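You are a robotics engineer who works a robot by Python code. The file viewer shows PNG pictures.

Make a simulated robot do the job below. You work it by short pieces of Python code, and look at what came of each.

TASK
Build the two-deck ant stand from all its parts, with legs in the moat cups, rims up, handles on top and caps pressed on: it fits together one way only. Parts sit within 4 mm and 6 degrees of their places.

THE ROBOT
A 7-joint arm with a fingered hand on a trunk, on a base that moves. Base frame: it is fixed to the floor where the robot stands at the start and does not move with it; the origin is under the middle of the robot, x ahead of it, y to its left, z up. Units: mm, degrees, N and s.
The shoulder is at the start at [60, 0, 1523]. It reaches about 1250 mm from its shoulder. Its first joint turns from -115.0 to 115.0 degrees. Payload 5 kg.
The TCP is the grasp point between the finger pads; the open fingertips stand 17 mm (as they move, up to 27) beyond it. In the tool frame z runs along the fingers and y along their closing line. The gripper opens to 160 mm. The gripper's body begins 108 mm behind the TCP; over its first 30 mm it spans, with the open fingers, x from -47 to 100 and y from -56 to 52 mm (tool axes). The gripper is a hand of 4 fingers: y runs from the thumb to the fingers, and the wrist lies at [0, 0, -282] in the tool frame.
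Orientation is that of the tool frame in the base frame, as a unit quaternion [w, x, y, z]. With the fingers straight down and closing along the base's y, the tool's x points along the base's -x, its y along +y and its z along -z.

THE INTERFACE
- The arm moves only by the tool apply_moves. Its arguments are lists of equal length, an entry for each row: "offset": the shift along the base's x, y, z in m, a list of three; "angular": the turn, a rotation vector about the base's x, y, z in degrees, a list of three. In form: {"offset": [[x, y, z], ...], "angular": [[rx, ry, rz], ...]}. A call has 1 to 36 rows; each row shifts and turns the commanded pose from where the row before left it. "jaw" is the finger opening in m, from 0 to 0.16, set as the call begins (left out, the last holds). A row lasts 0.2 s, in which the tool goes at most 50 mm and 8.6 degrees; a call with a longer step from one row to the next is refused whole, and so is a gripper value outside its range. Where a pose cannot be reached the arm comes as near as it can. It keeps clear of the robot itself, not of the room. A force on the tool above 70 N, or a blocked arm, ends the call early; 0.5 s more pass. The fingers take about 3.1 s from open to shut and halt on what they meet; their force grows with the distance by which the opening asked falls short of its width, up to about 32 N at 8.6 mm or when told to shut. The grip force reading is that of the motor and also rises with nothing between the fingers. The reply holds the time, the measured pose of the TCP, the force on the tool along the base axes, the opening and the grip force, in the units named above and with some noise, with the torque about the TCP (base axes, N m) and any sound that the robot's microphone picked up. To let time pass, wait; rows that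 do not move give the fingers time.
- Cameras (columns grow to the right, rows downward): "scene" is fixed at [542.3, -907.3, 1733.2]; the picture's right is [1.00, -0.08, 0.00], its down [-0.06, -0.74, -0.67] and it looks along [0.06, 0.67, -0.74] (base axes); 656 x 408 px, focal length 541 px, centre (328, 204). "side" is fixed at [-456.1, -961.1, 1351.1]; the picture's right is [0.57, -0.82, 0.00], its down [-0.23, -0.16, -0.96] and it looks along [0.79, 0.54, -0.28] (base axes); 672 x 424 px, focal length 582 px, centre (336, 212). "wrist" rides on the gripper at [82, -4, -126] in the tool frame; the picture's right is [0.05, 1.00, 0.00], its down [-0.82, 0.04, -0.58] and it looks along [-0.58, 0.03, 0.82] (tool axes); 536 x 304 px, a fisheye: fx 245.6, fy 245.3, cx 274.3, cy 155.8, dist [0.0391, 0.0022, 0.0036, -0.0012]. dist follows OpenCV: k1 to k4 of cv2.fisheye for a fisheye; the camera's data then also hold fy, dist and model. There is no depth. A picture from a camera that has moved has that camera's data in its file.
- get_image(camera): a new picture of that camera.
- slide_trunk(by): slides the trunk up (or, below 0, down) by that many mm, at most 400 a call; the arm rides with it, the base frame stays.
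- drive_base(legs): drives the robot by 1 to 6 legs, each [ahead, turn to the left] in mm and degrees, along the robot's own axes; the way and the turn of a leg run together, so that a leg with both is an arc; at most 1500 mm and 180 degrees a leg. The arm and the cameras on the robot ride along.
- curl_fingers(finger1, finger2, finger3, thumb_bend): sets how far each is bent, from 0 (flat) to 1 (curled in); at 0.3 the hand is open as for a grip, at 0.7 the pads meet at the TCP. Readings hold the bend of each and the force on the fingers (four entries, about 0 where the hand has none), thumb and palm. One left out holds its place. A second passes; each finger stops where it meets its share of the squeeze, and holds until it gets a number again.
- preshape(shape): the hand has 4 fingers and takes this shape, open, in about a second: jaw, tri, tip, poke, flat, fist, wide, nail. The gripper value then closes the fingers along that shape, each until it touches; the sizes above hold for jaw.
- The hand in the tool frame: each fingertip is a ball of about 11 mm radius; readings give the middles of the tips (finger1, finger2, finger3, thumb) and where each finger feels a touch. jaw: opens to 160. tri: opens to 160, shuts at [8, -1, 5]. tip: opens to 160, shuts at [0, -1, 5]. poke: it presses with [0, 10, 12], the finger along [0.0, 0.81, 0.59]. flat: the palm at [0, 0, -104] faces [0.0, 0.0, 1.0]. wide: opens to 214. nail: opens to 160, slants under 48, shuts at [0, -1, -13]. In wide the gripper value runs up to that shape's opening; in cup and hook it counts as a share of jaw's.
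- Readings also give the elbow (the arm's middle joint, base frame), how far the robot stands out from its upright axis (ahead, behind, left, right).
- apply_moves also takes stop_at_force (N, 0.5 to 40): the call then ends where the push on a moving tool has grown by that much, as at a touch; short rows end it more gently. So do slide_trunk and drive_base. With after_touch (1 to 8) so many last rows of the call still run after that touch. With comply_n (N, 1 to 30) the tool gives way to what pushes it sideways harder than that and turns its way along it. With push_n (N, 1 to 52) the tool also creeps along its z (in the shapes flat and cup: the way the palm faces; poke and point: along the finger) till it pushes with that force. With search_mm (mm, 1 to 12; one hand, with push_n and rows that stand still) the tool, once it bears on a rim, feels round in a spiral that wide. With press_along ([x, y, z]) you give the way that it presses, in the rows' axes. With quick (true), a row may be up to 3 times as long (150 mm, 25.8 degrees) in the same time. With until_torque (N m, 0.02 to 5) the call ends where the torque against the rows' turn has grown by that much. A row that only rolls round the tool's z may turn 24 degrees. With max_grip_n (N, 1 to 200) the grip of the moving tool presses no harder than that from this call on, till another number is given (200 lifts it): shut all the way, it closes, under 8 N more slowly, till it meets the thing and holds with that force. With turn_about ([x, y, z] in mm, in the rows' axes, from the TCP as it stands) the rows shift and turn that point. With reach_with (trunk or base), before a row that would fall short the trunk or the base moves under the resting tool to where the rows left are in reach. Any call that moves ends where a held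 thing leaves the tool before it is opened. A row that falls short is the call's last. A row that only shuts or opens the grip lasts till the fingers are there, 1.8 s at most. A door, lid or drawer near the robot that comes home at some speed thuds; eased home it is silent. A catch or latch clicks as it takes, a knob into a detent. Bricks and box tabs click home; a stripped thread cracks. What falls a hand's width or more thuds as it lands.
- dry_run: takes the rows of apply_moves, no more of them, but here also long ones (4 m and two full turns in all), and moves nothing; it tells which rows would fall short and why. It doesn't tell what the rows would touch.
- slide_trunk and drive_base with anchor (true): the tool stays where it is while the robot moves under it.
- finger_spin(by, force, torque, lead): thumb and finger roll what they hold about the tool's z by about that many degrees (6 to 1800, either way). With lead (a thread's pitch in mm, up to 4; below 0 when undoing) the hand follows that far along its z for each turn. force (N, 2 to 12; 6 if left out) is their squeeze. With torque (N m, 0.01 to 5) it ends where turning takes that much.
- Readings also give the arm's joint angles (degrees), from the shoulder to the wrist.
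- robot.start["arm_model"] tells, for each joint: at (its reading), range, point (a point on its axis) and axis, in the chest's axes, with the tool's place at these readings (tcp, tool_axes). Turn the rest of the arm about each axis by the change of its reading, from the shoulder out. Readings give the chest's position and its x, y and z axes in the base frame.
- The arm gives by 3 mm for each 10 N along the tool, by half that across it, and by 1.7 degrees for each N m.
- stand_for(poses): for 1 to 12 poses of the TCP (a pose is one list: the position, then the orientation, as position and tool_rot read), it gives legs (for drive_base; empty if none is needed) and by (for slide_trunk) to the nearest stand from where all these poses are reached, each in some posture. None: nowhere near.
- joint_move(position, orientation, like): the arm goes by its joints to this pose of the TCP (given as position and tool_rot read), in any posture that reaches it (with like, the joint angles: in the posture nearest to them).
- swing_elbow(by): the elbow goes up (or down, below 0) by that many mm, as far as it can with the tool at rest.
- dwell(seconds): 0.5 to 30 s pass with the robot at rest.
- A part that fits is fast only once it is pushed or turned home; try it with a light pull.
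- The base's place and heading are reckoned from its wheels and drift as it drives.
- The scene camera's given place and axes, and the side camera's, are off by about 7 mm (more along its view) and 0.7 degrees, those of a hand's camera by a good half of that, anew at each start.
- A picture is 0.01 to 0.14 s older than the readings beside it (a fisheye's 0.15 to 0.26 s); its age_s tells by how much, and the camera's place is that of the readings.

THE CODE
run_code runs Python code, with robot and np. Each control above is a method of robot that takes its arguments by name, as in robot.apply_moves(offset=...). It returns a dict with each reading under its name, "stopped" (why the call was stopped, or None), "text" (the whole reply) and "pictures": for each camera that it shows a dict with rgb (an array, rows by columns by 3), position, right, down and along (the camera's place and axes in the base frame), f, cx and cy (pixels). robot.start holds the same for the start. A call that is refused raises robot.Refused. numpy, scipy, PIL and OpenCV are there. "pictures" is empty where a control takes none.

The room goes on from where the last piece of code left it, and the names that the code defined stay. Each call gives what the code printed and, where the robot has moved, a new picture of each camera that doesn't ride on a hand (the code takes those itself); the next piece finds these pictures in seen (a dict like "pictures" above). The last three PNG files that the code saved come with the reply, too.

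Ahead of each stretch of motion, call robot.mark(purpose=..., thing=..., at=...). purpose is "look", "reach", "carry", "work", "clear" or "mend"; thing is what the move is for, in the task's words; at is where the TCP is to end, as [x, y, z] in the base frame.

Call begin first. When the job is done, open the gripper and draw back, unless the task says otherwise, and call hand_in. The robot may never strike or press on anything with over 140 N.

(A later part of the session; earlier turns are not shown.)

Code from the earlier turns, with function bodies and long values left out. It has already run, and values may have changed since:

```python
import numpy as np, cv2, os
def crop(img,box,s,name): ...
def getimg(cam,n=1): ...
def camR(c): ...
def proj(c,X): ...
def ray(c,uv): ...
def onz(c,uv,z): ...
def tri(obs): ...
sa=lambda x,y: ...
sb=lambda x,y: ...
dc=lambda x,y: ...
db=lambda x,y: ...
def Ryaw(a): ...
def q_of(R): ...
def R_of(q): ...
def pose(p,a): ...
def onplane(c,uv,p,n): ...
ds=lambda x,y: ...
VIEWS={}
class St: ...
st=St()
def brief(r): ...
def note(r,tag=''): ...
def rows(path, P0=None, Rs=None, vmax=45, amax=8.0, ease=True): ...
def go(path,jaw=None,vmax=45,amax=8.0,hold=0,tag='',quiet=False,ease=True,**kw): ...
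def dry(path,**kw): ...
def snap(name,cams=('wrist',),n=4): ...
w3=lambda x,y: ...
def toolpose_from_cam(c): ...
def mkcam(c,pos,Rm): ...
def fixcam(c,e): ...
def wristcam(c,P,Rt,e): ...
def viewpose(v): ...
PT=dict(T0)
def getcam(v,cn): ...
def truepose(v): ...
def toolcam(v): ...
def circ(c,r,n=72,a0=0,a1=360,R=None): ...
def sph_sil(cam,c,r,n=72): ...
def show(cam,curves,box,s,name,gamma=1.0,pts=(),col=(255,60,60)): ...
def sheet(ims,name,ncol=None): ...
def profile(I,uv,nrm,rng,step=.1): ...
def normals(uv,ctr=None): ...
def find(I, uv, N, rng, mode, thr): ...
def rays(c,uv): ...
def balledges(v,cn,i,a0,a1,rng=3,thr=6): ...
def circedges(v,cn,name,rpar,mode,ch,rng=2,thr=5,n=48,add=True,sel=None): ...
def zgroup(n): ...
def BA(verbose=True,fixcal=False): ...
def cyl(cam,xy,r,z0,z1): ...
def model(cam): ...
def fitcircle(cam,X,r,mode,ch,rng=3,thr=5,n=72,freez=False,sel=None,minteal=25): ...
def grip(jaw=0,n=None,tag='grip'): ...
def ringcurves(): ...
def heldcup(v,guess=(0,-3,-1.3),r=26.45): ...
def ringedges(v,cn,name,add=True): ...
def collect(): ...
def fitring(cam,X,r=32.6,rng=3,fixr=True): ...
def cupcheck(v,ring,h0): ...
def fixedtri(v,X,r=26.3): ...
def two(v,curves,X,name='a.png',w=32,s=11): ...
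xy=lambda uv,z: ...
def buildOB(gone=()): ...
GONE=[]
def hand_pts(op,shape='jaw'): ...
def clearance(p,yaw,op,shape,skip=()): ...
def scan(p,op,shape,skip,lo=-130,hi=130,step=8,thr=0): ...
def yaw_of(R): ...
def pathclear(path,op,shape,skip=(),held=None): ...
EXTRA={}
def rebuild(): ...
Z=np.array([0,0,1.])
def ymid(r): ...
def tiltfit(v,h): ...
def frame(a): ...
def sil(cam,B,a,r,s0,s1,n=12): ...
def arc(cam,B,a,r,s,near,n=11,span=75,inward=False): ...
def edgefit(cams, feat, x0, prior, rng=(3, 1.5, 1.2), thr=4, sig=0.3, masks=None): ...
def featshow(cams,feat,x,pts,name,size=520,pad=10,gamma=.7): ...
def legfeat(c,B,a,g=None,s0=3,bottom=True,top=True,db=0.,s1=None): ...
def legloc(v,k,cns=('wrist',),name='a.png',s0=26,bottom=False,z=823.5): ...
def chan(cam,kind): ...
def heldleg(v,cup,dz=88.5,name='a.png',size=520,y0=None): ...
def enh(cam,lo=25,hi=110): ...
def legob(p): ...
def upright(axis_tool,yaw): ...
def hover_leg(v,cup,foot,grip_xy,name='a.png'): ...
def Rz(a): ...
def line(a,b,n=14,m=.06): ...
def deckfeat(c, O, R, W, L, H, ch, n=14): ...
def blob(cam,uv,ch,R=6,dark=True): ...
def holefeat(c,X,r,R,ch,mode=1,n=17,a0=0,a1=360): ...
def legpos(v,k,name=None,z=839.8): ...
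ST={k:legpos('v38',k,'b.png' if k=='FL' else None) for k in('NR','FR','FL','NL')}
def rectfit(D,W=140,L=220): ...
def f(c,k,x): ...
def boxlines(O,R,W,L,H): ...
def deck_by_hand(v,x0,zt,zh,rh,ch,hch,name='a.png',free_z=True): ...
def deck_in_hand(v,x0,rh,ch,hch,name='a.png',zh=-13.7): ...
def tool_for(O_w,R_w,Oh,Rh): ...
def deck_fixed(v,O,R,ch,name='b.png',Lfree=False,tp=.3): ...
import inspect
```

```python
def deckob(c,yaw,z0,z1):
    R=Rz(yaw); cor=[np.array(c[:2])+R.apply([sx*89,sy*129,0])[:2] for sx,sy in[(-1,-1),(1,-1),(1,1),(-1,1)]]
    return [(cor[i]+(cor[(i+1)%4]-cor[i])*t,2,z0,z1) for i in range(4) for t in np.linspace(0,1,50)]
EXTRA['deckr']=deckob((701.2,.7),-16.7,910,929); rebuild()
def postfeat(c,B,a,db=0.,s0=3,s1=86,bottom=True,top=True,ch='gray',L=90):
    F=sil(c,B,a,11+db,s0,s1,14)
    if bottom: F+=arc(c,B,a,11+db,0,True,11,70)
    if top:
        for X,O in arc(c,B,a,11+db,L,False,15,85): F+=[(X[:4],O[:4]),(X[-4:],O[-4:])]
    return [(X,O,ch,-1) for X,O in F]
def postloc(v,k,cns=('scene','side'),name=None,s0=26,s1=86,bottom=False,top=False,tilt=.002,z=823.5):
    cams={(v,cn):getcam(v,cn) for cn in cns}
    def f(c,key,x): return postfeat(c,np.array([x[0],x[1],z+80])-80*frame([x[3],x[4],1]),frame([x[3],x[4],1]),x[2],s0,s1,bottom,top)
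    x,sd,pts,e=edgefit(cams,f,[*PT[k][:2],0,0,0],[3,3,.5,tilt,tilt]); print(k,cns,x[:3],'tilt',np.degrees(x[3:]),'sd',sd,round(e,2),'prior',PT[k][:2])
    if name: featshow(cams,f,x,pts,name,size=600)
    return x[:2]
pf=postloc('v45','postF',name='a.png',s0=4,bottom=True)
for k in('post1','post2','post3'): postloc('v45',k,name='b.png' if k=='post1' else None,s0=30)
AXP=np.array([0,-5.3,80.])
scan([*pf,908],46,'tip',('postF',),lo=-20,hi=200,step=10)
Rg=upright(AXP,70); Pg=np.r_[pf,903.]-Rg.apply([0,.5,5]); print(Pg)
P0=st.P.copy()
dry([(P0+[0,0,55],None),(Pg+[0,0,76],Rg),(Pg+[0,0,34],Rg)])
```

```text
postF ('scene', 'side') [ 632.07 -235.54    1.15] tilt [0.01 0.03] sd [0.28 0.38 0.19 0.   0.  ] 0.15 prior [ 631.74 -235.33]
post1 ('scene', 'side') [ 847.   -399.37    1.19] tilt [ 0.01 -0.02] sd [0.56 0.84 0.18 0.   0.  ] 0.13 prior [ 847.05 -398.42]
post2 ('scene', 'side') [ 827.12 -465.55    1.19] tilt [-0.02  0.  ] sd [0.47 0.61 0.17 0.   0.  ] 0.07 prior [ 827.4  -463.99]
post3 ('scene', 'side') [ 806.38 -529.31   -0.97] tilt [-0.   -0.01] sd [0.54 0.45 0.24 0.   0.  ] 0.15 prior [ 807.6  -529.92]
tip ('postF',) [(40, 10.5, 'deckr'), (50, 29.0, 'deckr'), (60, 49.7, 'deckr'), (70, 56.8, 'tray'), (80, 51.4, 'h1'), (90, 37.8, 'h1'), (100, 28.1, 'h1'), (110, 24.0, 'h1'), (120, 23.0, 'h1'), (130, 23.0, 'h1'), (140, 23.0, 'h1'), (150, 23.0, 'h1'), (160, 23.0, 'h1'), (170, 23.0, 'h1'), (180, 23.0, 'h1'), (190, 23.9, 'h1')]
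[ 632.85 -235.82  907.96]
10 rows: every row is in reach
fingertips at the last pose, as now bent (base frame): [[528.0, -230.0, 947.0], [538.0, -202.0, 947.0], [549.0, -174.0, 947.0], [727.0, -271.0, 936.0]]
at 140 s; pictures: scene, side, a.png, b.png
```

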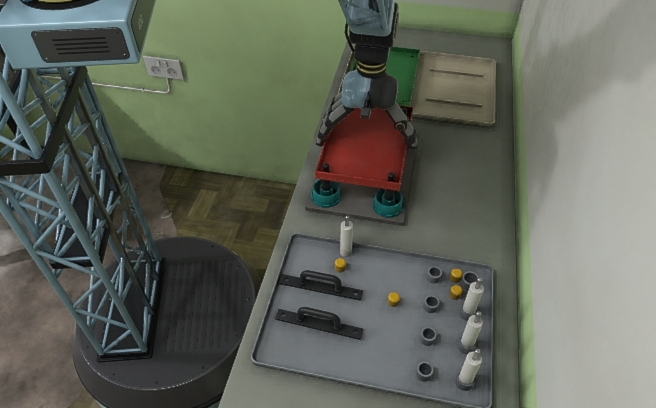

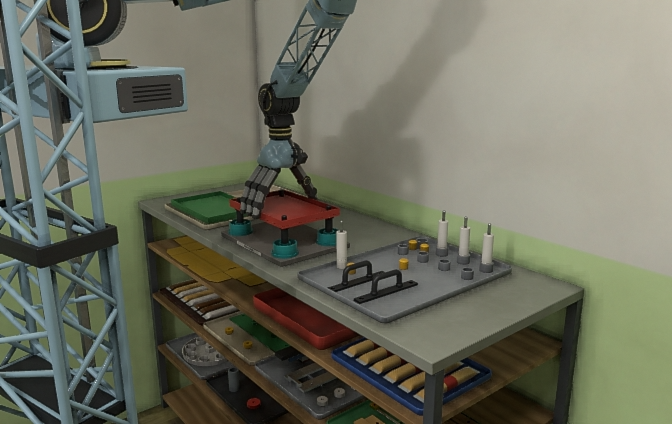

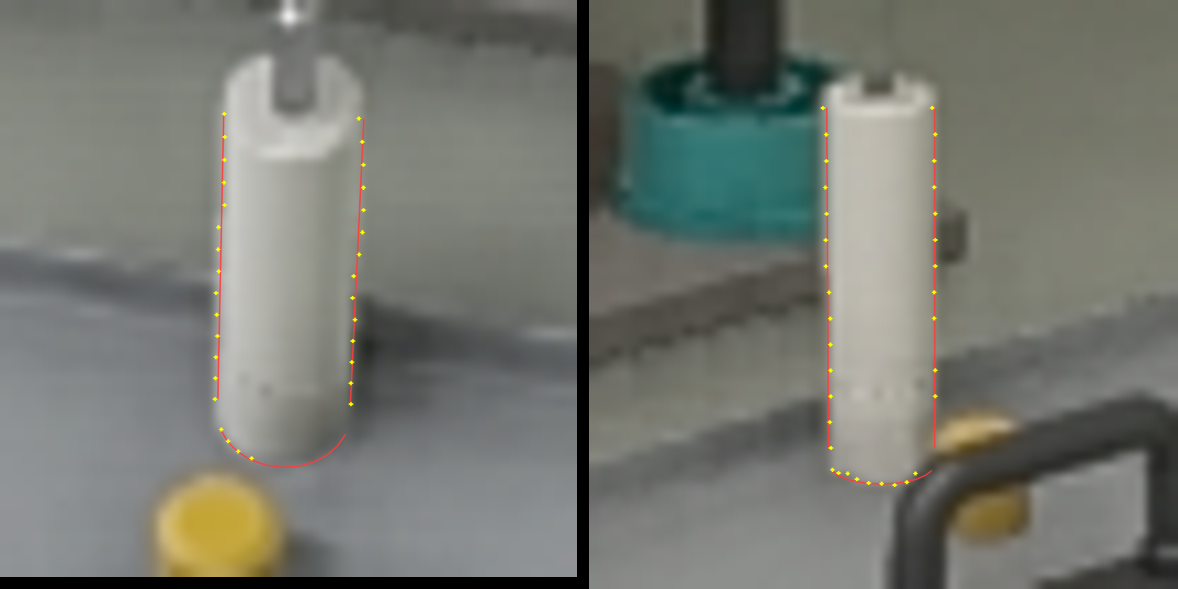

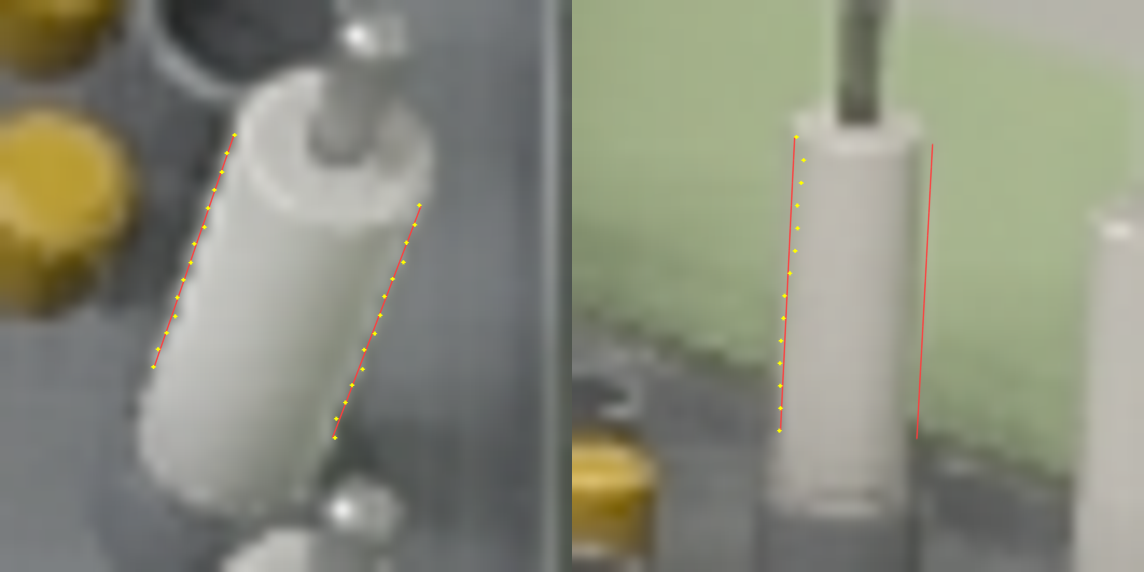

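```python
print(st.r['width'], st.r['fingertips'])
P0=st.P.copy()
robot.mark(purpose='clear',thing='lower (red) deck',at=(P0+[0,-12,55]).round(1).tolist())
r=grip(200)
r=go([(P0+[0,0,28],None),(P0+[0,-12,55],None)],vmax=25)
PT['postF'][:2]=pf
robot.mark(purpose='reach',thing='post',at=Pg.round(1).tolist())
r=robot.preshape(shape='tip'); note(r,'tip'); brief(r)
r=go([(Pg+[0,0,76],Rg),(Pg+[0,0,34],Rg)],jaw=46,vmax=30,hold=2,max_grip_n=14)
snap('v46',cams=('wrist','scene','side'))
c=getcam('v46','wrist'); show(c,cyl(c,pf,11,823.5,913.5),(0,0,535,303),3,'a.png',.8)
```

```text
177.5 [[30.4, 100.4, 0.9], [-0.3, 99.9, 0.1], [-29.6, 99.1, 0.8], [0.0, -101.2, -0.8]]
stopped: None | time_s: 141.1 | position: [702.2, 1.0, 925.5] | tool_rot: [0.002, -0.598, 0.801, -0.003] | contact_force: [0.0, -0.6, 0.1] | moment: [0.0, -0.01, 0.02] | width: 199.0 | grasp_force: 0.2 | finger forces: [0.0, 0.0, 0.1, 0.1, 0.0, 0.0] | fingertips: [[30.3, 111.5, -7.1], [0.1, 111.0, -7.5], [-30.8, 111.0, -6.8], [0.4, -113.3, -9.5]] | joint angles: [41.2, 71.7, 47.7, 119.9, 85.5, -44.8, 90.1]
  >> mean force: [0.06, -0.04, -0.15]
  >> joints allow a turn about the tool's z of: [80.0, -260.0]
cmd [702.1 -11.  980.6] stopped: None | time_s: 142.3 | position: [701.4, -11.6, 980.0] | tool_rot: [0.002, -0.599, 0.801, -0.003] | contact_force: [0.2, 0.4, -0.4] | moment: [0.0, -0.01, 0.02] | width: 199.1 | grasp_force: 0.1 | finger forces: [0.1, 0.0, 0.0, 0.1, 0.0, 0.1] | fingertips: [[30.3, 111.5, -7.1], [0.1, 111.0, -7.5], [-30.2, 110.2, -7.5], [0.4, -113.3, -9.5]] | joint angles: [44.3, 66.2, 51.1, 122.4, 91.9, -45.4, 85.5]
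  >> joints allow a turn about the tool's z of: [140.0, -250.0]
stopped: None | time_s: 143.2 | position: [701.4, -11.6, 979.6] | tool_rot: [0.002, -0.599, 0.801, -0.003] | contact_force: [0.2, -0.5, 0.5] | moment: [0.07, 0.03, 0.01] | width: 160.1 | grasp_force: 0.0 | finger forces: [0.0, 0.1, 0.0, 0.0, 0.0, 0.1] | fingertips: [[30.0, 125.5, -14.9], [-0.4, 91.1, 6.1], [-29.8, 123.6, -13.6], [-0.3, -94.3, 3.9]] | joint angles: [44.2, 66.2, 51.1, 122.4, 92.0, -45.5, 85.5]
cmd [ 632.85 -235.82  941.96] stopped: None | time_s: 146.3 | position: [632.4, -235.1, 942.5] | tool_rot: [-0.017, -0.574, 0.818, 0.026] | contact_force: [-1.1, 0.6, 0.1] | moment: [0.03, -0.01, 0.01] | width: 47.5 | grasp_force: 0.1 | finger forces: [0.0, 0.0, 0.0, 0.1, 0.0, 0.0] | fingertips: [[30.0, 125.5, -14.9], [0.8, 33.1, 5.6], [-30.5, 118.4, -8.6], [0.1, -36.0, 4.3]] | joint angles: [65.9, 67.2, 45.0, 119.6, 96.2, -42.3, 59.7]
  >> mean force: [0.58, -0.1, -0.13]
  >> joints allow a turn about the tool's z of: [160.0, -230.0]
at 146 s; pictures: scene, side, a.png
```

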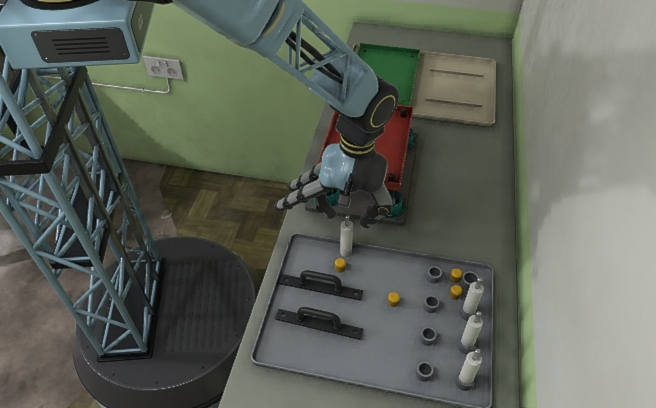

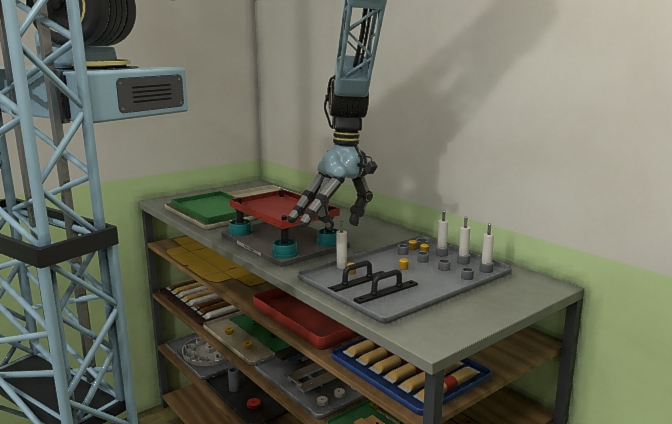

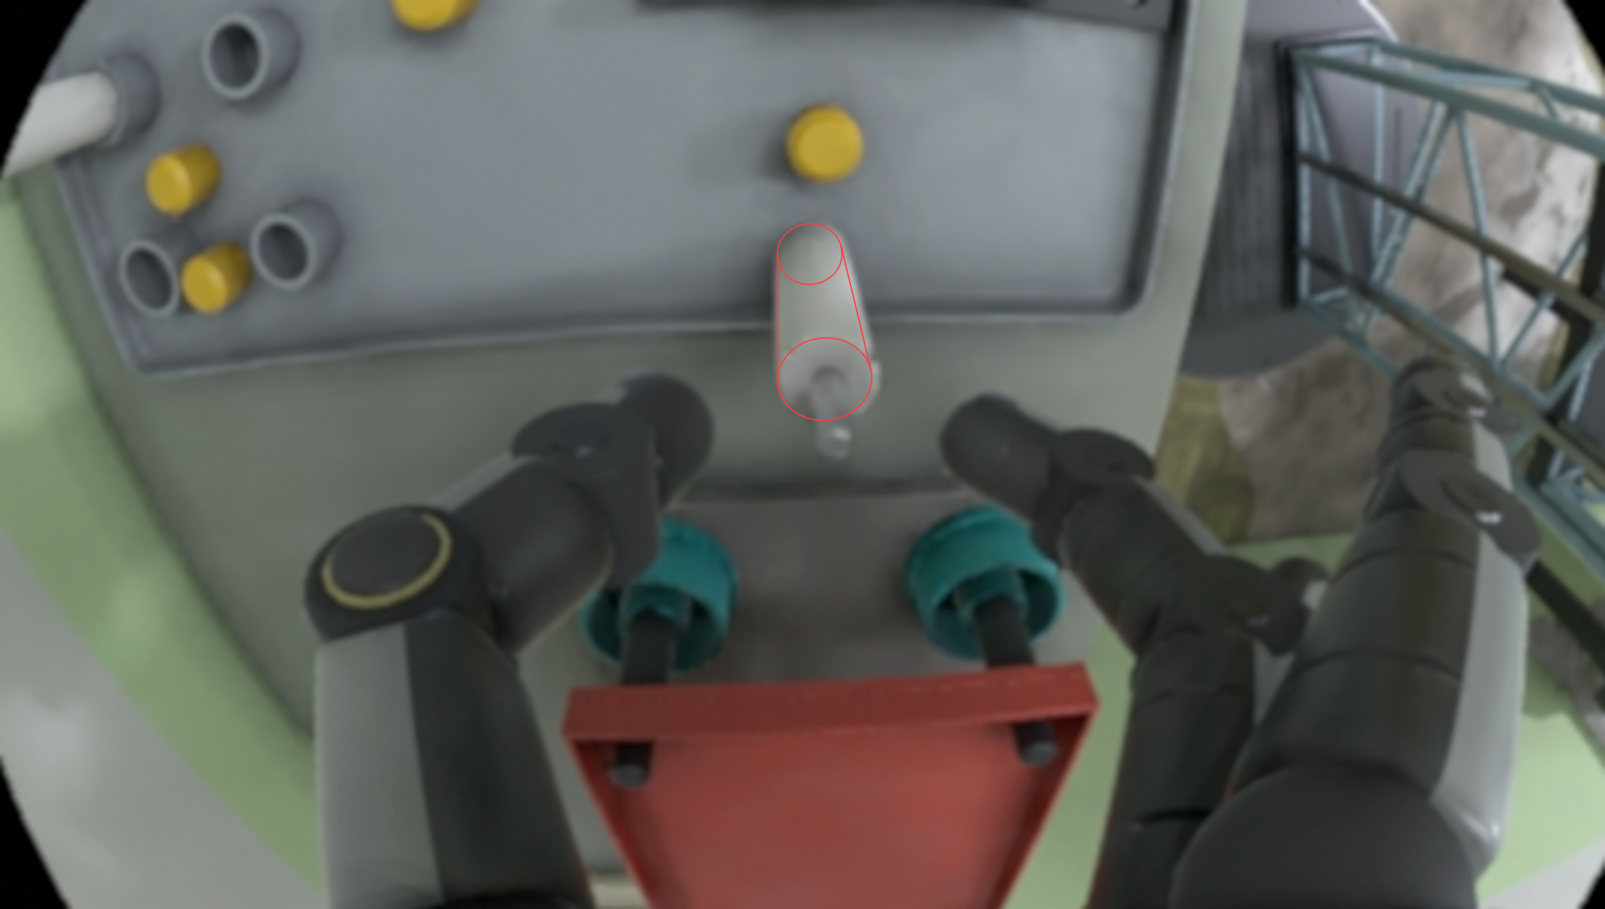

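```python
def postw(v,k,name='a.png',s0=30,bottom=False,z=823.5,tilt=.003):
    cams={(v,'wrist'):getcam(v,'wrist')}
    def f(c,key,x):
        a=frame([x[3],x[4],1]); B=np.array([x[0],x[1],z+80])-80*a
        F=postfeat(c,B,a,x[2],s0,88,bottom,True,L=90+x[5])
        F+=[(X,O,'gray',0) for X,O in arc(c,B,a,11+x[2]-.5,90+x[5],True,11,50)]
        return F
    x,sd,pts,e=edgefit(cams,f,[*PT[k][:2],1,0,0,0],[3,3,.5,tilt,tilt,.5],rng=(4,2,1.2),thr=3); print(k,'wrist',x[:3],'tilt',np.degrees(x[3:5]),'dL',x[5],'sd',sd,round(e,2),'prior',PT[k][:2])
    if name: featshow(cams,f,x,pts,name,size=700)
    return x[:2]
pw=postw('v46','postF',s0=4,bottom=True)
def studfeat(c,xy,db=0.,zt=933.,zf=914.5):
    B=np.array([xy[0],xy[1],zf]); H=zt-zf
    F=sil(c,B,Z,6.45+db,1.5,H-3,6)+arc(c,B,Z,6.45+db,0,True,7,65)+arc(c,B,Z,6.2+db,H-.3,False,7,60)
    return [(X,O,'R',1) for X,O in F]
def studloc(views,k,name=None,x0=None,zfree=.7):
    cams={(v,cn):getcam(v,cn) for v,cn in views}
    def f(c,key,x): return studfeat(c,x[:2],x[2],933+x[3],914.5+x[4])
    x,sd,pts,e=edgefit(cams,f,[*(ST[k][:2] if x0 is None else x0),0,0,0],[3,3,.4,zfree,zfree],rng=(3,1.5,1.2),thr=3); print('stud',k,views,x,'sd',sd,round(e,2))
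    if name: featshow(cams,f,x,pts,name,size=400)
    return x
studloc([('v46','wrist'),('v45','scene'),('v45','side')],'NR','b.png')
studloc([('v45','scene'),('v45','side')],'NR')
studloc([('v46','wrist'),('v45','scene'),('v45','side')],'FR')
studloc([('v45','scene'),('v45','side')],'FR')
studloc([('v46','scene'),('v46','side'),('v45','wrist')],'FL','c.png')
studloc([('v46','scene'),('v46','side')],'FL')
studloc([('v45','wrist')],'FL')
studloc([('v45','wrist')],'NL')
studloc([('v45','wrist'),('v46','side')],'NL')
```

```text
postF wrist [ 631.61 -234.66    1.26] tilt [-0.03  0.07] dL -0.06905755013867654 sd [0.2  0.56 0.14 0.   0.01 0.72] 0.19 prior [ 632.07 -235.54]
stud NR [('v46', 'wrist'), ('v45', 'scene'), ('v45', 'side')] [602.54 -85.19  -0.29   0.82   4.56] sd [0.15 0.55 0.15 0.49 1.05] 0.15
stud NR [('v45', 'scene'), ('v45', 'side')] [602.71 -85.04  -0.1    0.78   3.26] sd [0.34 0.56 0.24 0.79 1.6 ] 0.09
stud FR [('v46', 'wrist'), ('v45', 'scene'), ('v45', 'side')] [ 735.86 -124.06   -0.14    0.83    2.03] sd [0.45 0.79 0.17 0.65 1.49] 0.16
stud FR [('v45', 'scene'), ('v45', 'side')] [ 736.06 -124.32   -0.18    0.8     2.47] sd [0.52 0.96 0.33 1.35 1.77] 0.18
stud FL [('v46', 'scene'), ('v46', 'side'), ('v45', 'wrist')] [798.75  85.71  -0.34   0.01   0.49] sd [0.6  0.78 0.31 0.61 0.61] 0.26
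stud FL [('v46', 'scene'), ('v46', 'side')] [798.56  86.33  -0.01   0.09   0.11] sd [0.65 0.93 0.37 0.66 0.63] 0.2
stud FL [('v45', 'wrist')] [799.24  86.29  -0.29  -0.52   0.33] sd [1.07 1.51 0.29 1.16 1.2 ] 0.12
stud NL [('v45', 'wrist')] [664.76 126.29  -0.1    0.1   -0.02] sd [0.2  1.24 0.17 0.73 0.82] 0.08
stud NL [('v45', 'wrist'), ('v46', 'side')] [664.95 124.66  -0.21   1.76   0.96] sd [0.19 0.75 0.19 0.63 0.6 ] 0.15
at 146 s; pictures: a.png, b.png, c.png
```

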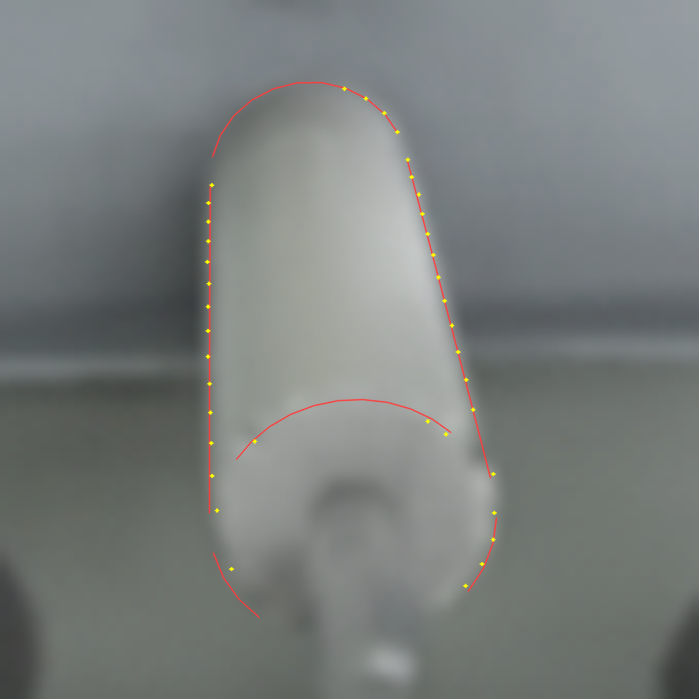

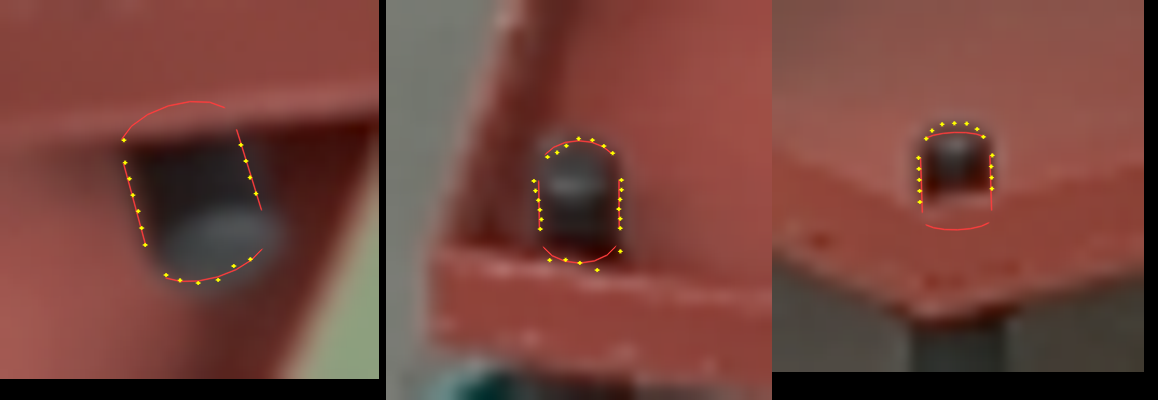

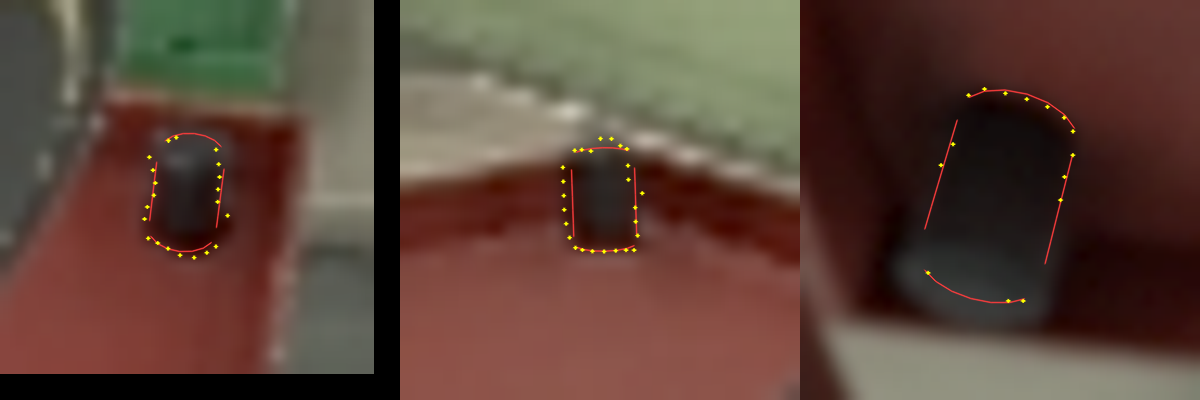

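```python
ST2={'NR':np.array([602.8,-85.]),'FR':np.array([736.,-124.1]),'FL':np.array([798.8,86.2]),'NL':np.array([665.,125.6])}
rectfit(ST2)
pf=np.array([631.7,-235.0]); AXP=np.array([0,-5.,80.]); Rg=upright(AXP,70); Pg=np.r_[pf,903.]-Rg.apply([0,.3,5]); print(Pg)
r=go([(Pg,Rg)],jaw=38,vmax=20,hold=1)
r=grip(0,14)
```

```text
rect [700.65   0.68 -16.5 ] resid [[0.5, -0.08], [-0.54, 0.57], [-0.2, -0.07], [0.24, -0.42]]
[ 632.27 -235.21  907.97]
cmd [ 632.27 -235.21  907.97] stopped: None | time_s: 147.4 | position: [630.6, -235.1, 908.0] | tool_rot: [-0.017, -0.574, 0.818, 0.026] | contact_force: [0.9, 0.1, 0.6] | moment: [0.02, 0.0, 0.01] | width: 36.0 | grasp_force: 0.1 | finger forces: [0.0, 0.0, 0.0, 0.0, 0.0, 0.1] | fingertips: [[30.3, 124.1, -14.4], [0.8, 23.9, 5.0], [-30.1, 123.6, -14.0], [-0.2, -28.5, 3.4]] | joint angles: [64.5, 70.1, 42.4, 117.9, 93.0, -40.8, 61.6]
  >> joints allow a turn about the tool's z of: [110.0, -230.0]
stopped: None | time_s: 148.9 | position: [630.7, -235.1, 908.0] | tool_rot: [-0.017, -0.574, 0.818, 0.026] | contact_force: [-0.9, -0.1, -0.9] | moment: [-0.01, -0.01, 0.02] | width: 20.9 | grasp_force: 14.4 | finger forces: [0.1, 12.1, 0.0, 0.0, 12.1, 0.0] | fingertips: [[29.6, 114.1, -6.1], [0.3, 18.9, 5.6], [-29.7, 113.5, -6.6], [-0.1, -23.0, 4.1]] | joint angles: [64.5, 70.1, 42.3, 117.9, 93.0, -40.8, 61.6]
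  >> mean force: [0.24, 0.29, 0.1]
  >> touch: [-, [-1.4, 10.7, 5.2], -, [1.1, -12.8, 3.9]]
  >> joints allow a turn about the tool's z of: [110.0, -230.0]
at 149 s; pictures: scene, side
```

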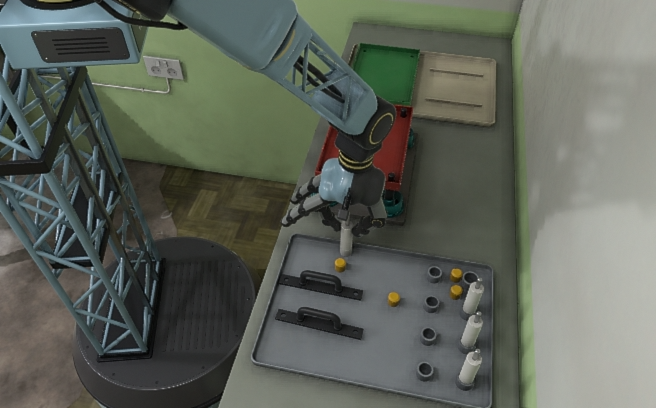

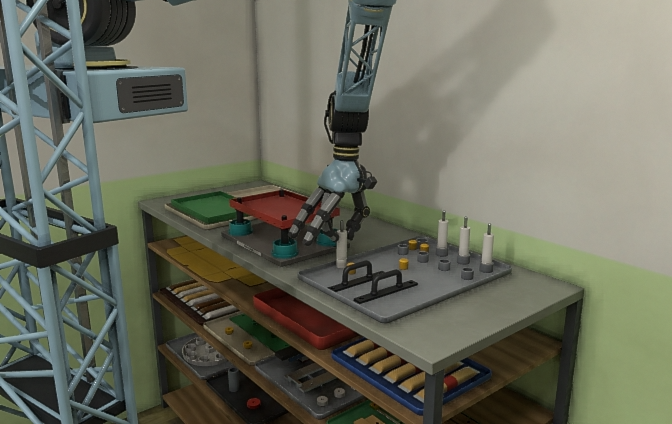

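```python
GONE.append('postF'); rebuild()
foot=np.array([0,-4.8,84.4]); Rp=upright(AXP,32)
Ph=np.r_[ST2['FL'],945.]-Rp.apply(foot); P0=st.P.copy()
path=[(P0+[0,0,45],None),(np.array([P0[0]+12,P0[1]+20,1020]),None),(np.array([P0[0]+36,P0[1]+66,1046]),upright(AXP,62)),(Ph+[-12,-22,17],Rp),(Ph,Rp)]
dry(path)
robot.mark(purpose='carry',thing='post',at=(Ph-[0,0,30]).round(1).tolist())
r=go(path,vmax=42,hold=2)
snap('v47',cams=('wrist','scene','side'))
P,Rt=truepose('v47'); B0=P+Rt.apply(foot); a0=-Rt.apply(frame(AXP))
c=getcam('v47','wrist'); show(c,[q[0] for q in postfeat(c,B0,a0,1)+studfeat(c,ST2['FL'])],(180,40,380,220),5,'a.png',.8)
```

```text
12 rows: every row is in reach
fingertips at the last pose, as now bent (base frame): [[712.0, 166.0, 1042.0], [788.0, 102.0, 1024.0], [763.0, 197.0, 1042.0], [810.0, 66.0, 1024.0]]
cmd [ 799.05   85.8  1029.54] stopped: None | time_s: 152.1 | position: [797.6, 86.9, 1029.1] | tool_rot: [-0.008, -0.274, 0.961, 0.028] | contact_force: [-0.3, 0.2, 0.6] | moment: [0.0, -0.01, 0.01] | width: 20.9 | grasp_force: 14.1 | finger forces: [0.1, 11.8, 0.0, 0.1, 11.9, 0.0] | fingertips: [[30.1, 99.6, 4.1], [0.3, 18.9, 5.6], [-29.6, 99.3, 3.5], [-0.1, -23.0, 4.1]] | joint angles: [31.6, 63.6, 51.9, 107.5, 114.2, -47.2, 114.3]
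  >> mean force: [0.59, -0.11, -0.62]
  >> touch: [-, [-1.4, 11.5, 5.3], -, [0.8, -12.9, 3.9]]
  >> joints allow a turn about the tool's z of: [90.0, -290.0]
at 152 s; pictures: scene, side, a.png
```

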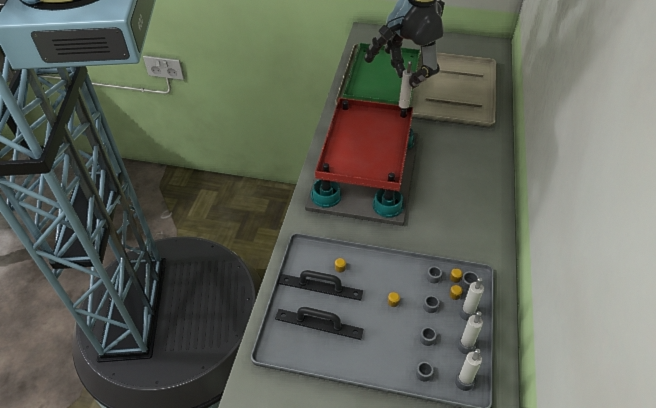

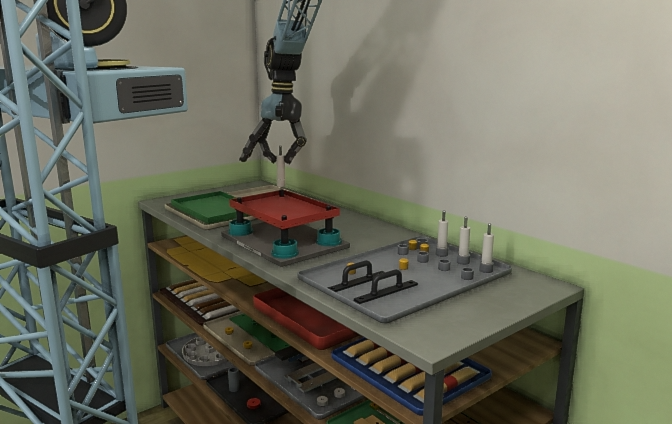

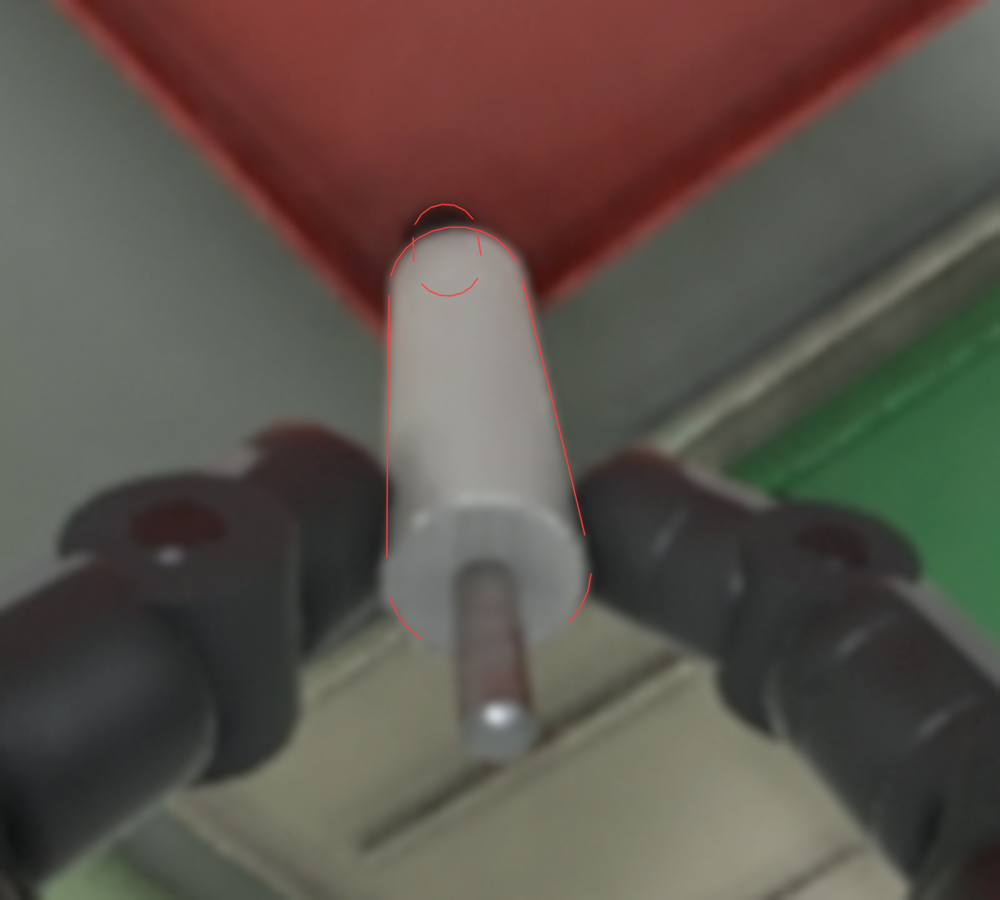

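```python
def inhand_post(v,dz,name='a.png'):
    ym=ymid(VIEWS[v]['wrist']['read']); ct={(v,'wrist'):toolcam(v)}
    def g(c,key,y):
        B=np.array([y[0],y[1],dz]); T=np.array([y[2],y[3],5]); a=frame(T-B)
        F=[(X,O,'B',-1) for X,O in sil(c,B,a,12+y[4],2,42,14)+arc(c,B,a,12+y[4],0,True,15,80)]
        F+=[(X,O,'B',-1) for X,O in sil(c,B,a,12+y[4],74,86,4)]
        for X,O in arc(c,B,a,12+y[4],90,False,15,88): F+=[(X[:3],O[:3],'B',-1),(X[-3:],O[-3:],'B',-1)]
        F+=[(X,O,'B',0) for X,O in sil(c,B,a,3.,92,98,4)]
        return F
    y,sy,pw,e=edgefit(ct,g,[0,ym-5,0,ym,0],[3,3,.8,.7,.3],rng=(5,2,1.2),thr=3)
    print('in tool: foot',y[:2],'grip',y[2:4],'db',round(y[4],2),'sd',sy,round(e,2))
    if name: featshow(ct,g,y,pw,name,size=600)
    return np.array([y[0],y[1],dz]),y[2:4]
def hover_post(v,k,foot,gxy,name='b.png'):
    P,Rt=truepose(v); B0=P+Rt.apply(foot); a0=Rt.apply(frame(np.r_[gxy,5]-foot))
    print('by hand: foot',B0,'tilt',np.degrees(a0[:2]))
    cams={(v,cn):getcam(v,cn) for cn in('scene','side')}
    def f(c,key,x):
        B=np.array(x[:3]); a=frame([x[3],x[4],1]); db=x[5 if key[1]=='scene' else 6]
        return [(X,O,'B',-1) for X,O in sil(c,B,a,12+db,2,58,18)+arc(c,B,a,12+db,0,True,11,70)]
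    x,sd,pts,e=edgefit(cams,f,[*B0,a0[0],a0[1],0,0],[2,2,1.,.01,.01,.4,.4],rng=(3,2,1.2))
    print('fixed: foot',x[:3],'sd',sd[:3],'tilt',np.degrees(x[3:5]),'db',x[5:],round(e,2),' stud-foot',ST2[k]-x[:2])
    featshow(cams,lambda c,key,x:f(c,key,x)+studfeat(c,ST2[k]),x,pts,name,size=600)
    cw={(v,'wrist'):getcam(v,'wrist')}
    def g(c,key,s): return [(X,O,'R',1) for X,O in arc(c,np.r_[s[:2],914.5],Z,6.45+s[2],0,True,13,65)]
    s,sd,pts,e=edgefit(cw,g,[*ST2[k],.3],[2,2,.4],rng=(3,1.5,1.2),thr=3); print('stud by hand',s,sd,'stud-foot',s[:2]-B0[:2])
    featshow(cw,g,s,pts,'c.png',size=400,pad=14)
    return B0,x[:3],s[:2]
foot,gxy=inhand_post('v47',84.4)
B0,Bf,sw=hover_post('v47','FL',foot,gxy)
studloc([('v47','scene'),('v47','side')],'FL');studloc([('v47','scene'),('v47','side')],'NL');studloc([('v47','scene'),('v47','side')],'NR');studloc([('v47','scene'),('v47','side')],'FR')
```

```text
in tool: foot [-0.43 -4.29] grip [-0.31 -0.36] db 0.07 sd [0.25 0.14 0.57 0.15 0.09] 0.19
by hand: foot [798.29  87.64 945.12] tilt [ 0.19 -0.48]
fixed: foot [798.36  88.04 944.99] sd [0.53 0.74 0.53] tilt [ 0.61 -0.64] db [ 0.26 -3.2 ] 0.14  stud-foot [ 0.44 -1.84]
stud by hand [800.74  86.92   1.73] [0.75 0.84 0.93] stud-foot [ 2.44 -0.72]
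stud FL [('v47', 'scene'), ('v47', 'side')] [798.51  86.18   0.02   0.27   0.21] sd [0.64 0.84 0.37 0.62 0.62] 0.17
stud NL [('v47', 'scene'), ('v47', 'side')] [665.2  125.18  -0.49   2.14   0.03] sd [0.44 0.84 0.34 0.63 0.78] 0.11
stud NR [('v47', 'scene'), ('v47', 'side')] [602.94 -84.89  -0.18   0.46   2.54] sd [0.34 0.58 0.25 0.76 1.53] 0.07
stud FR [('v47', 'scene'), ('v47', 'side')] [ 736.57 -123.05    0.07   -1.92    1.7 ] sd [0.67 1.01 0.38 1.42 1.68] 0.23
at 152 s; pictures: a.png, b.png, c.png
```

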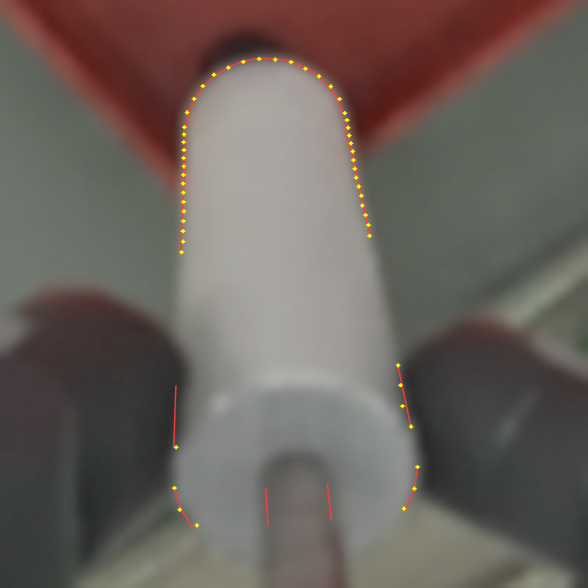

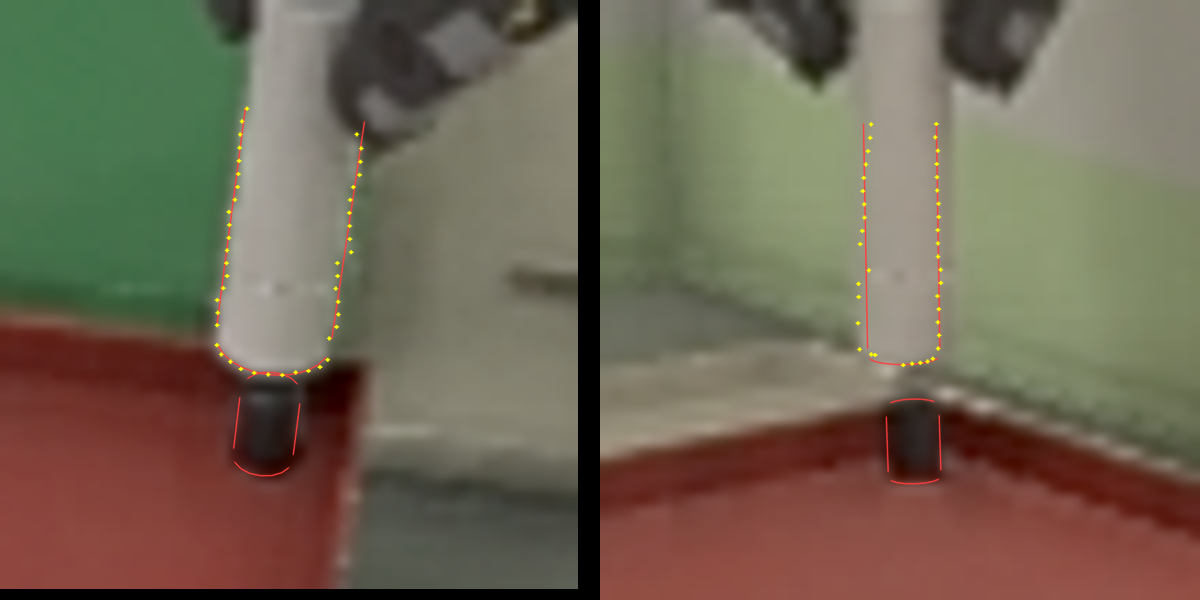

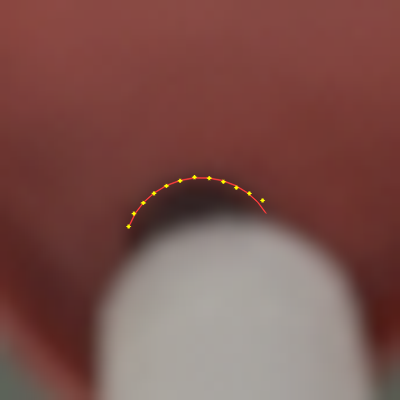

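```python
P0=st.P.copy(); d=np.array([.7,-1.7,0])
r=go([(P0+d+[0,0,-6],None),(P0+d+[0,0,-32.5],None)],vmax=4,ease=False,stop_at_force=3)
print('foot z',r['position'][2]-84.4)
```

```text
cmd [799.1  84.3 999.5] stopped: stopped in row 9: the force on the tool changed by as much as was asked; the commanded pose now lies on the row's line, as far along as the tool got | time_s: 154.7 | position: [799.1, 84.3, 999.5] | tool_rot: [-0.008, -0.274, 0.961, 0.028] | contact_force: [0.0, -0.4, 0.8] | moment: [0.04, -0.02, -0.03] | width: 21.0 | grasp_force: 14.3 | finger forces: [0.0, 12.9, 0.0, 0.0, 12.1, 0.1] | fingertips: [[30.1, 99.6, 4.1], [0.3, 18.9, 5.6], [-29.6, 99.3, 3.5], [-0.4, -22.7, 2.8]] | joint angles: [30.5, 65.8, 49.6, 106.5, 112.1, -45.4, 115.0]
  >> touch: [-, [-0.9, 10.7, 5.5], -, [0.8, -12.4, 4.6]]
  >> joints allow a turn about the tool's z of: [90.0, -290.0]
  >> stopped in row 9: the force on the tool changed by as much as was asked; the commanded pose now lies on the row's line, as far along as the tool got
foot z 915.1
at 155 s; pictures: scene, side
```

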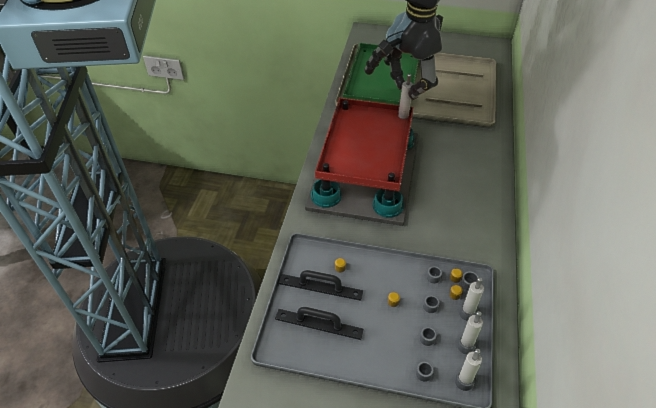

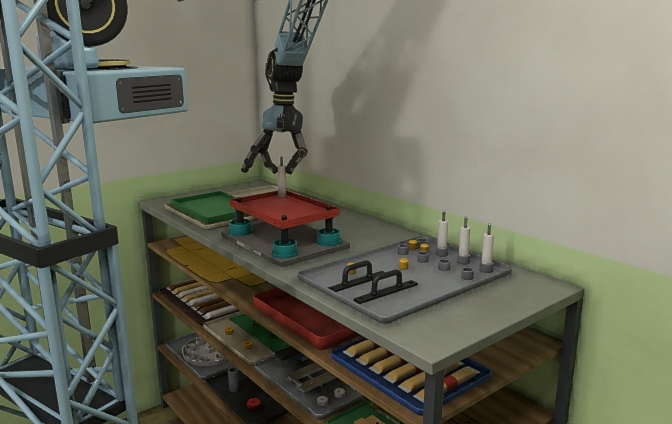

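```python
snap('v48',cams=('wrist','scene','side'))
def placed_post(k): EXTRA['POST'+k]=[(ST2[k],12,915,1005),(ST2[k],3,915,1032)]; rebuild()
cv=cyl(getcam('v48','scene'),ST2['FL'],12,915,1005)[:2]
two('v48',cv,[*ST2['FL'],955],'a.png',w=36,s=9)
p1=np.array([846.8,-398.6])
scan([*p1,908],44,'tip',('post1','hP1'),lo=-20,hi=200,step=8)
placed_post('FL')
Rg=upright(AXP,34); Pg=np.r_[p1,903.]-Rg.apply([0,0,5]); P0=st.P.copy()
path=[(P0+[0,0,48],None),(P0+[2,-14,66],None),(P0+[8,-80,66],None),(Pg+[-6,40,92],Rg),(Pg+[0,0,68],Rg),(Pg+[0,0,34],Rg)]
print(pathclear(path,44,'tip')); dry(path)
```

```text
tip ('post1', 'hP1') [(-20, 0.4, 'post2'), (-12, 0.6, 'post2'), (-4, 4.1, 'post2'), (4, 9.6, 'post2'), (12, 14.5, 'post2'), (20, 19.4, 'post2'), (28, 24.7, 'post2'), (36, 30.1, 'post2'), (44, 35.5, 'post2'), (52, 40.7, 'post2'), (60, 45.5, 'post2'), (68, 49.5, 'hL1'), (76, 49.6, 'hL1'), (84, 49.1, 'post2'), (92, 44.7, 'post2'), (100, 39.9, 'post2'), (108, 34.1, 'post2'), (116, 25.7, 'post2'), (124, 17.3, 'post2'), (132, 10.0, 'post2'), (140, 4.9, 'post3'), (188, 5.7, 'post2'), (196, 10.8, 'post2')]
(9.2, 'POSTFL', array([ 799.,   84., 1011.]))
15 rows: every row is in reach
fingertips at the last pose, as now bent (base frame): [[767.0, -334.0, 943.0], [836.0, -383.0, 936.0], [817.0, -300.0, 944.0], [859.0, -417.0, 937.0]]
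at 155 s; pictures: scene, side, a.png
```

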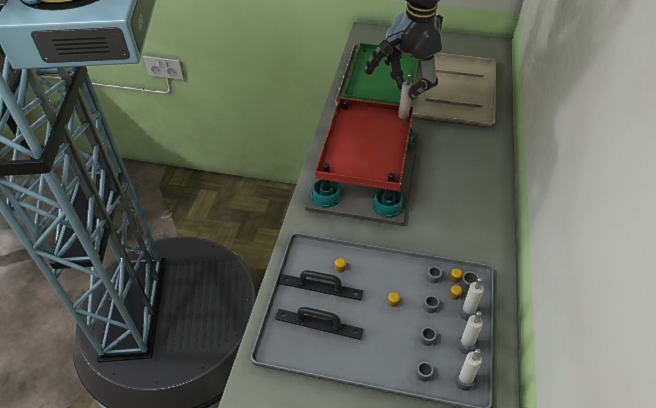

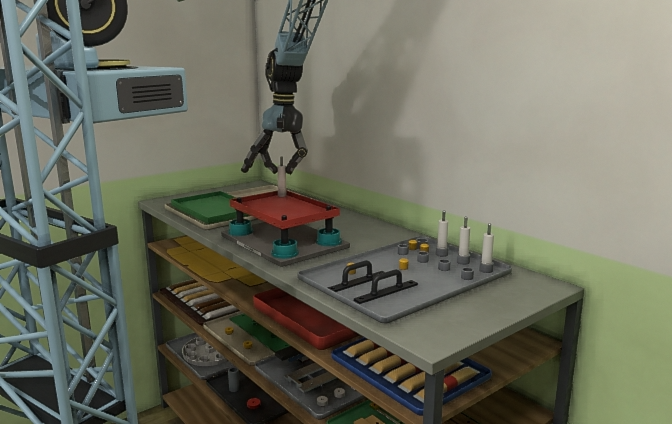

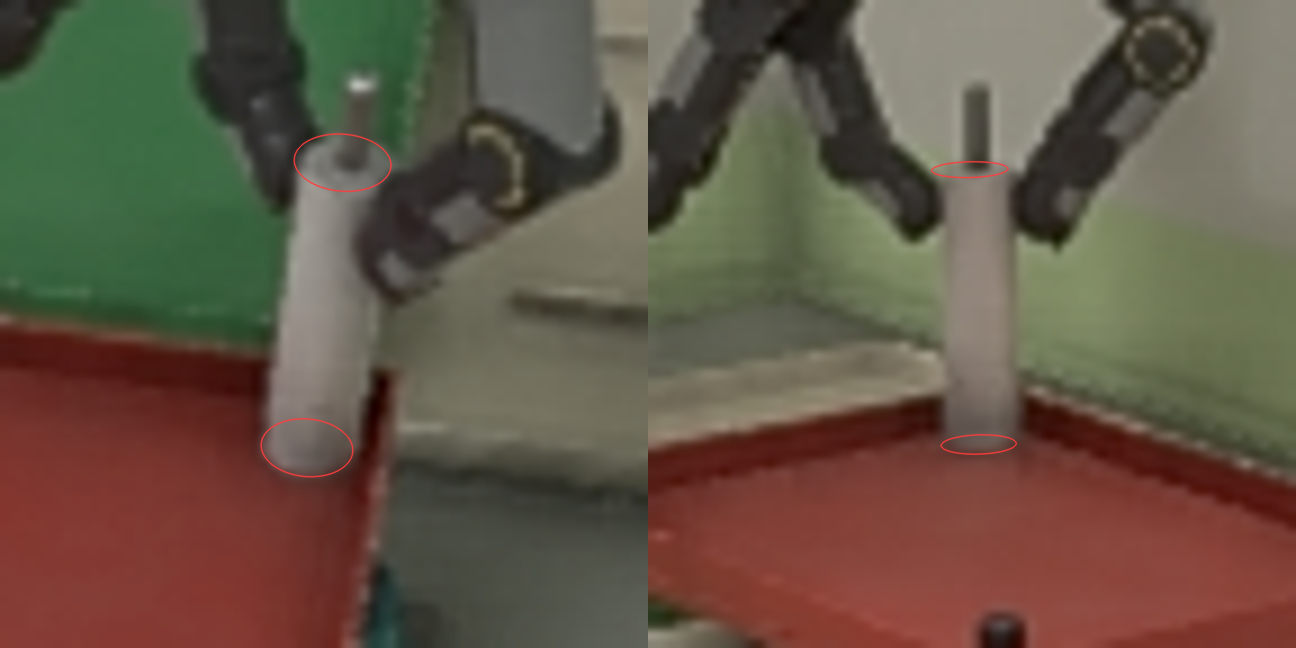

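```python
Rg=upright(AXP,38); Pg=np.r_[p1,903.]-Rg.apply([0,0,5]); P0=st.P.copy()
robot.mark(purpose='clear',thing='post',at=(P0+[0,0,50]).round(1).tolist())
r=grip(44)
path=[(P0+[0,0,50],None),(P0+[2,-14,68],None),(P0+[8,-80,68],None),(Pg+[-6,40,92],Rg),(Pg+[0,0,68],Rg),(Pg+[0,0,34],Rg)]
robot.mark(purpose='reach',thing='post',at=Pg.round(1).tolist())
r=go(path,vmax=45,hold=2)
snap('v49',cams=('wrist','scene','side'))
PT['post1'][:2]=p1
pw=postw('v49','post1',s0=28,tilt=.01)
c=getcam('v49','wrist'); show(c,[],(0,0,535,303),3,'b.png',.8)
```

```text
stopped: None | time_s: 156.4 | position: [799.2, 84.1, 999.2] | tool_rot: [-0.008, -0.274, 0.961, 0.028] | contact_force: [0.2, 0.8, 0.3] | moment: [-0.02, 0.02, 0.04] | width: 45.0 | grasp_force: 0.0 | finger forces: [0.1, 0.1, 0.1, 0.0, 0.0, 0.1] | fingertips: [[29.2, 123.6, -14.1], [-0.6, 33.1, 6.5], [-29.7, 124.0, -13.5], [0.3, -35.3, 4.3]] | joint angles: [30.5, 65.8, 49.6, 106.5, 112.1, -45.3, 115.1]
  >> mean force: [-0.07, 0.21, 0.61]
  >> joints allow a turn about the tool's z of: [90.0, -290.0]
cmd [ 846.99 -398.85  941.99] stopped: None | time_s: 160.0 | position: [846.1, -399.7, 940.9] | tool_rot: [-0.009, -0.325, 0.945, 0.029] | contact_force: [0.5, 1.1, 0.1] | moment: [-0.03, 0.0, 0.01] | width: 45.3 | grasp_force: 0.0 | finger forces: [0.0, 0.0, 0.0, 0.0, 0.0, 0.0] | fingertips: [[30.5, 123.8, -14.6], [-0.6, 33.1, 6.5], [-31.0, 125.8, -15.1], [0.3, -35.3, 4.3]] | joint angles: [58.8, 79.4, 49.6, 75.2, 118.0, -57.2, 54.9]
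  >> mean force: [0.49, 0.38, 0.04]
  >> joints allow a turn about the tool's z of: [140.0, -230.0]
post1 wrist [ 847.52 -398.24    0.97] tilt [1.78 3.14] dL 0.014421878484992663 sd [0.39 0.42 0.11 0.01 0.02 0.74] 0.13 prior [ 846.8 -398.6]
at 160 s; pictures: scene, side, a.png, b.png
```

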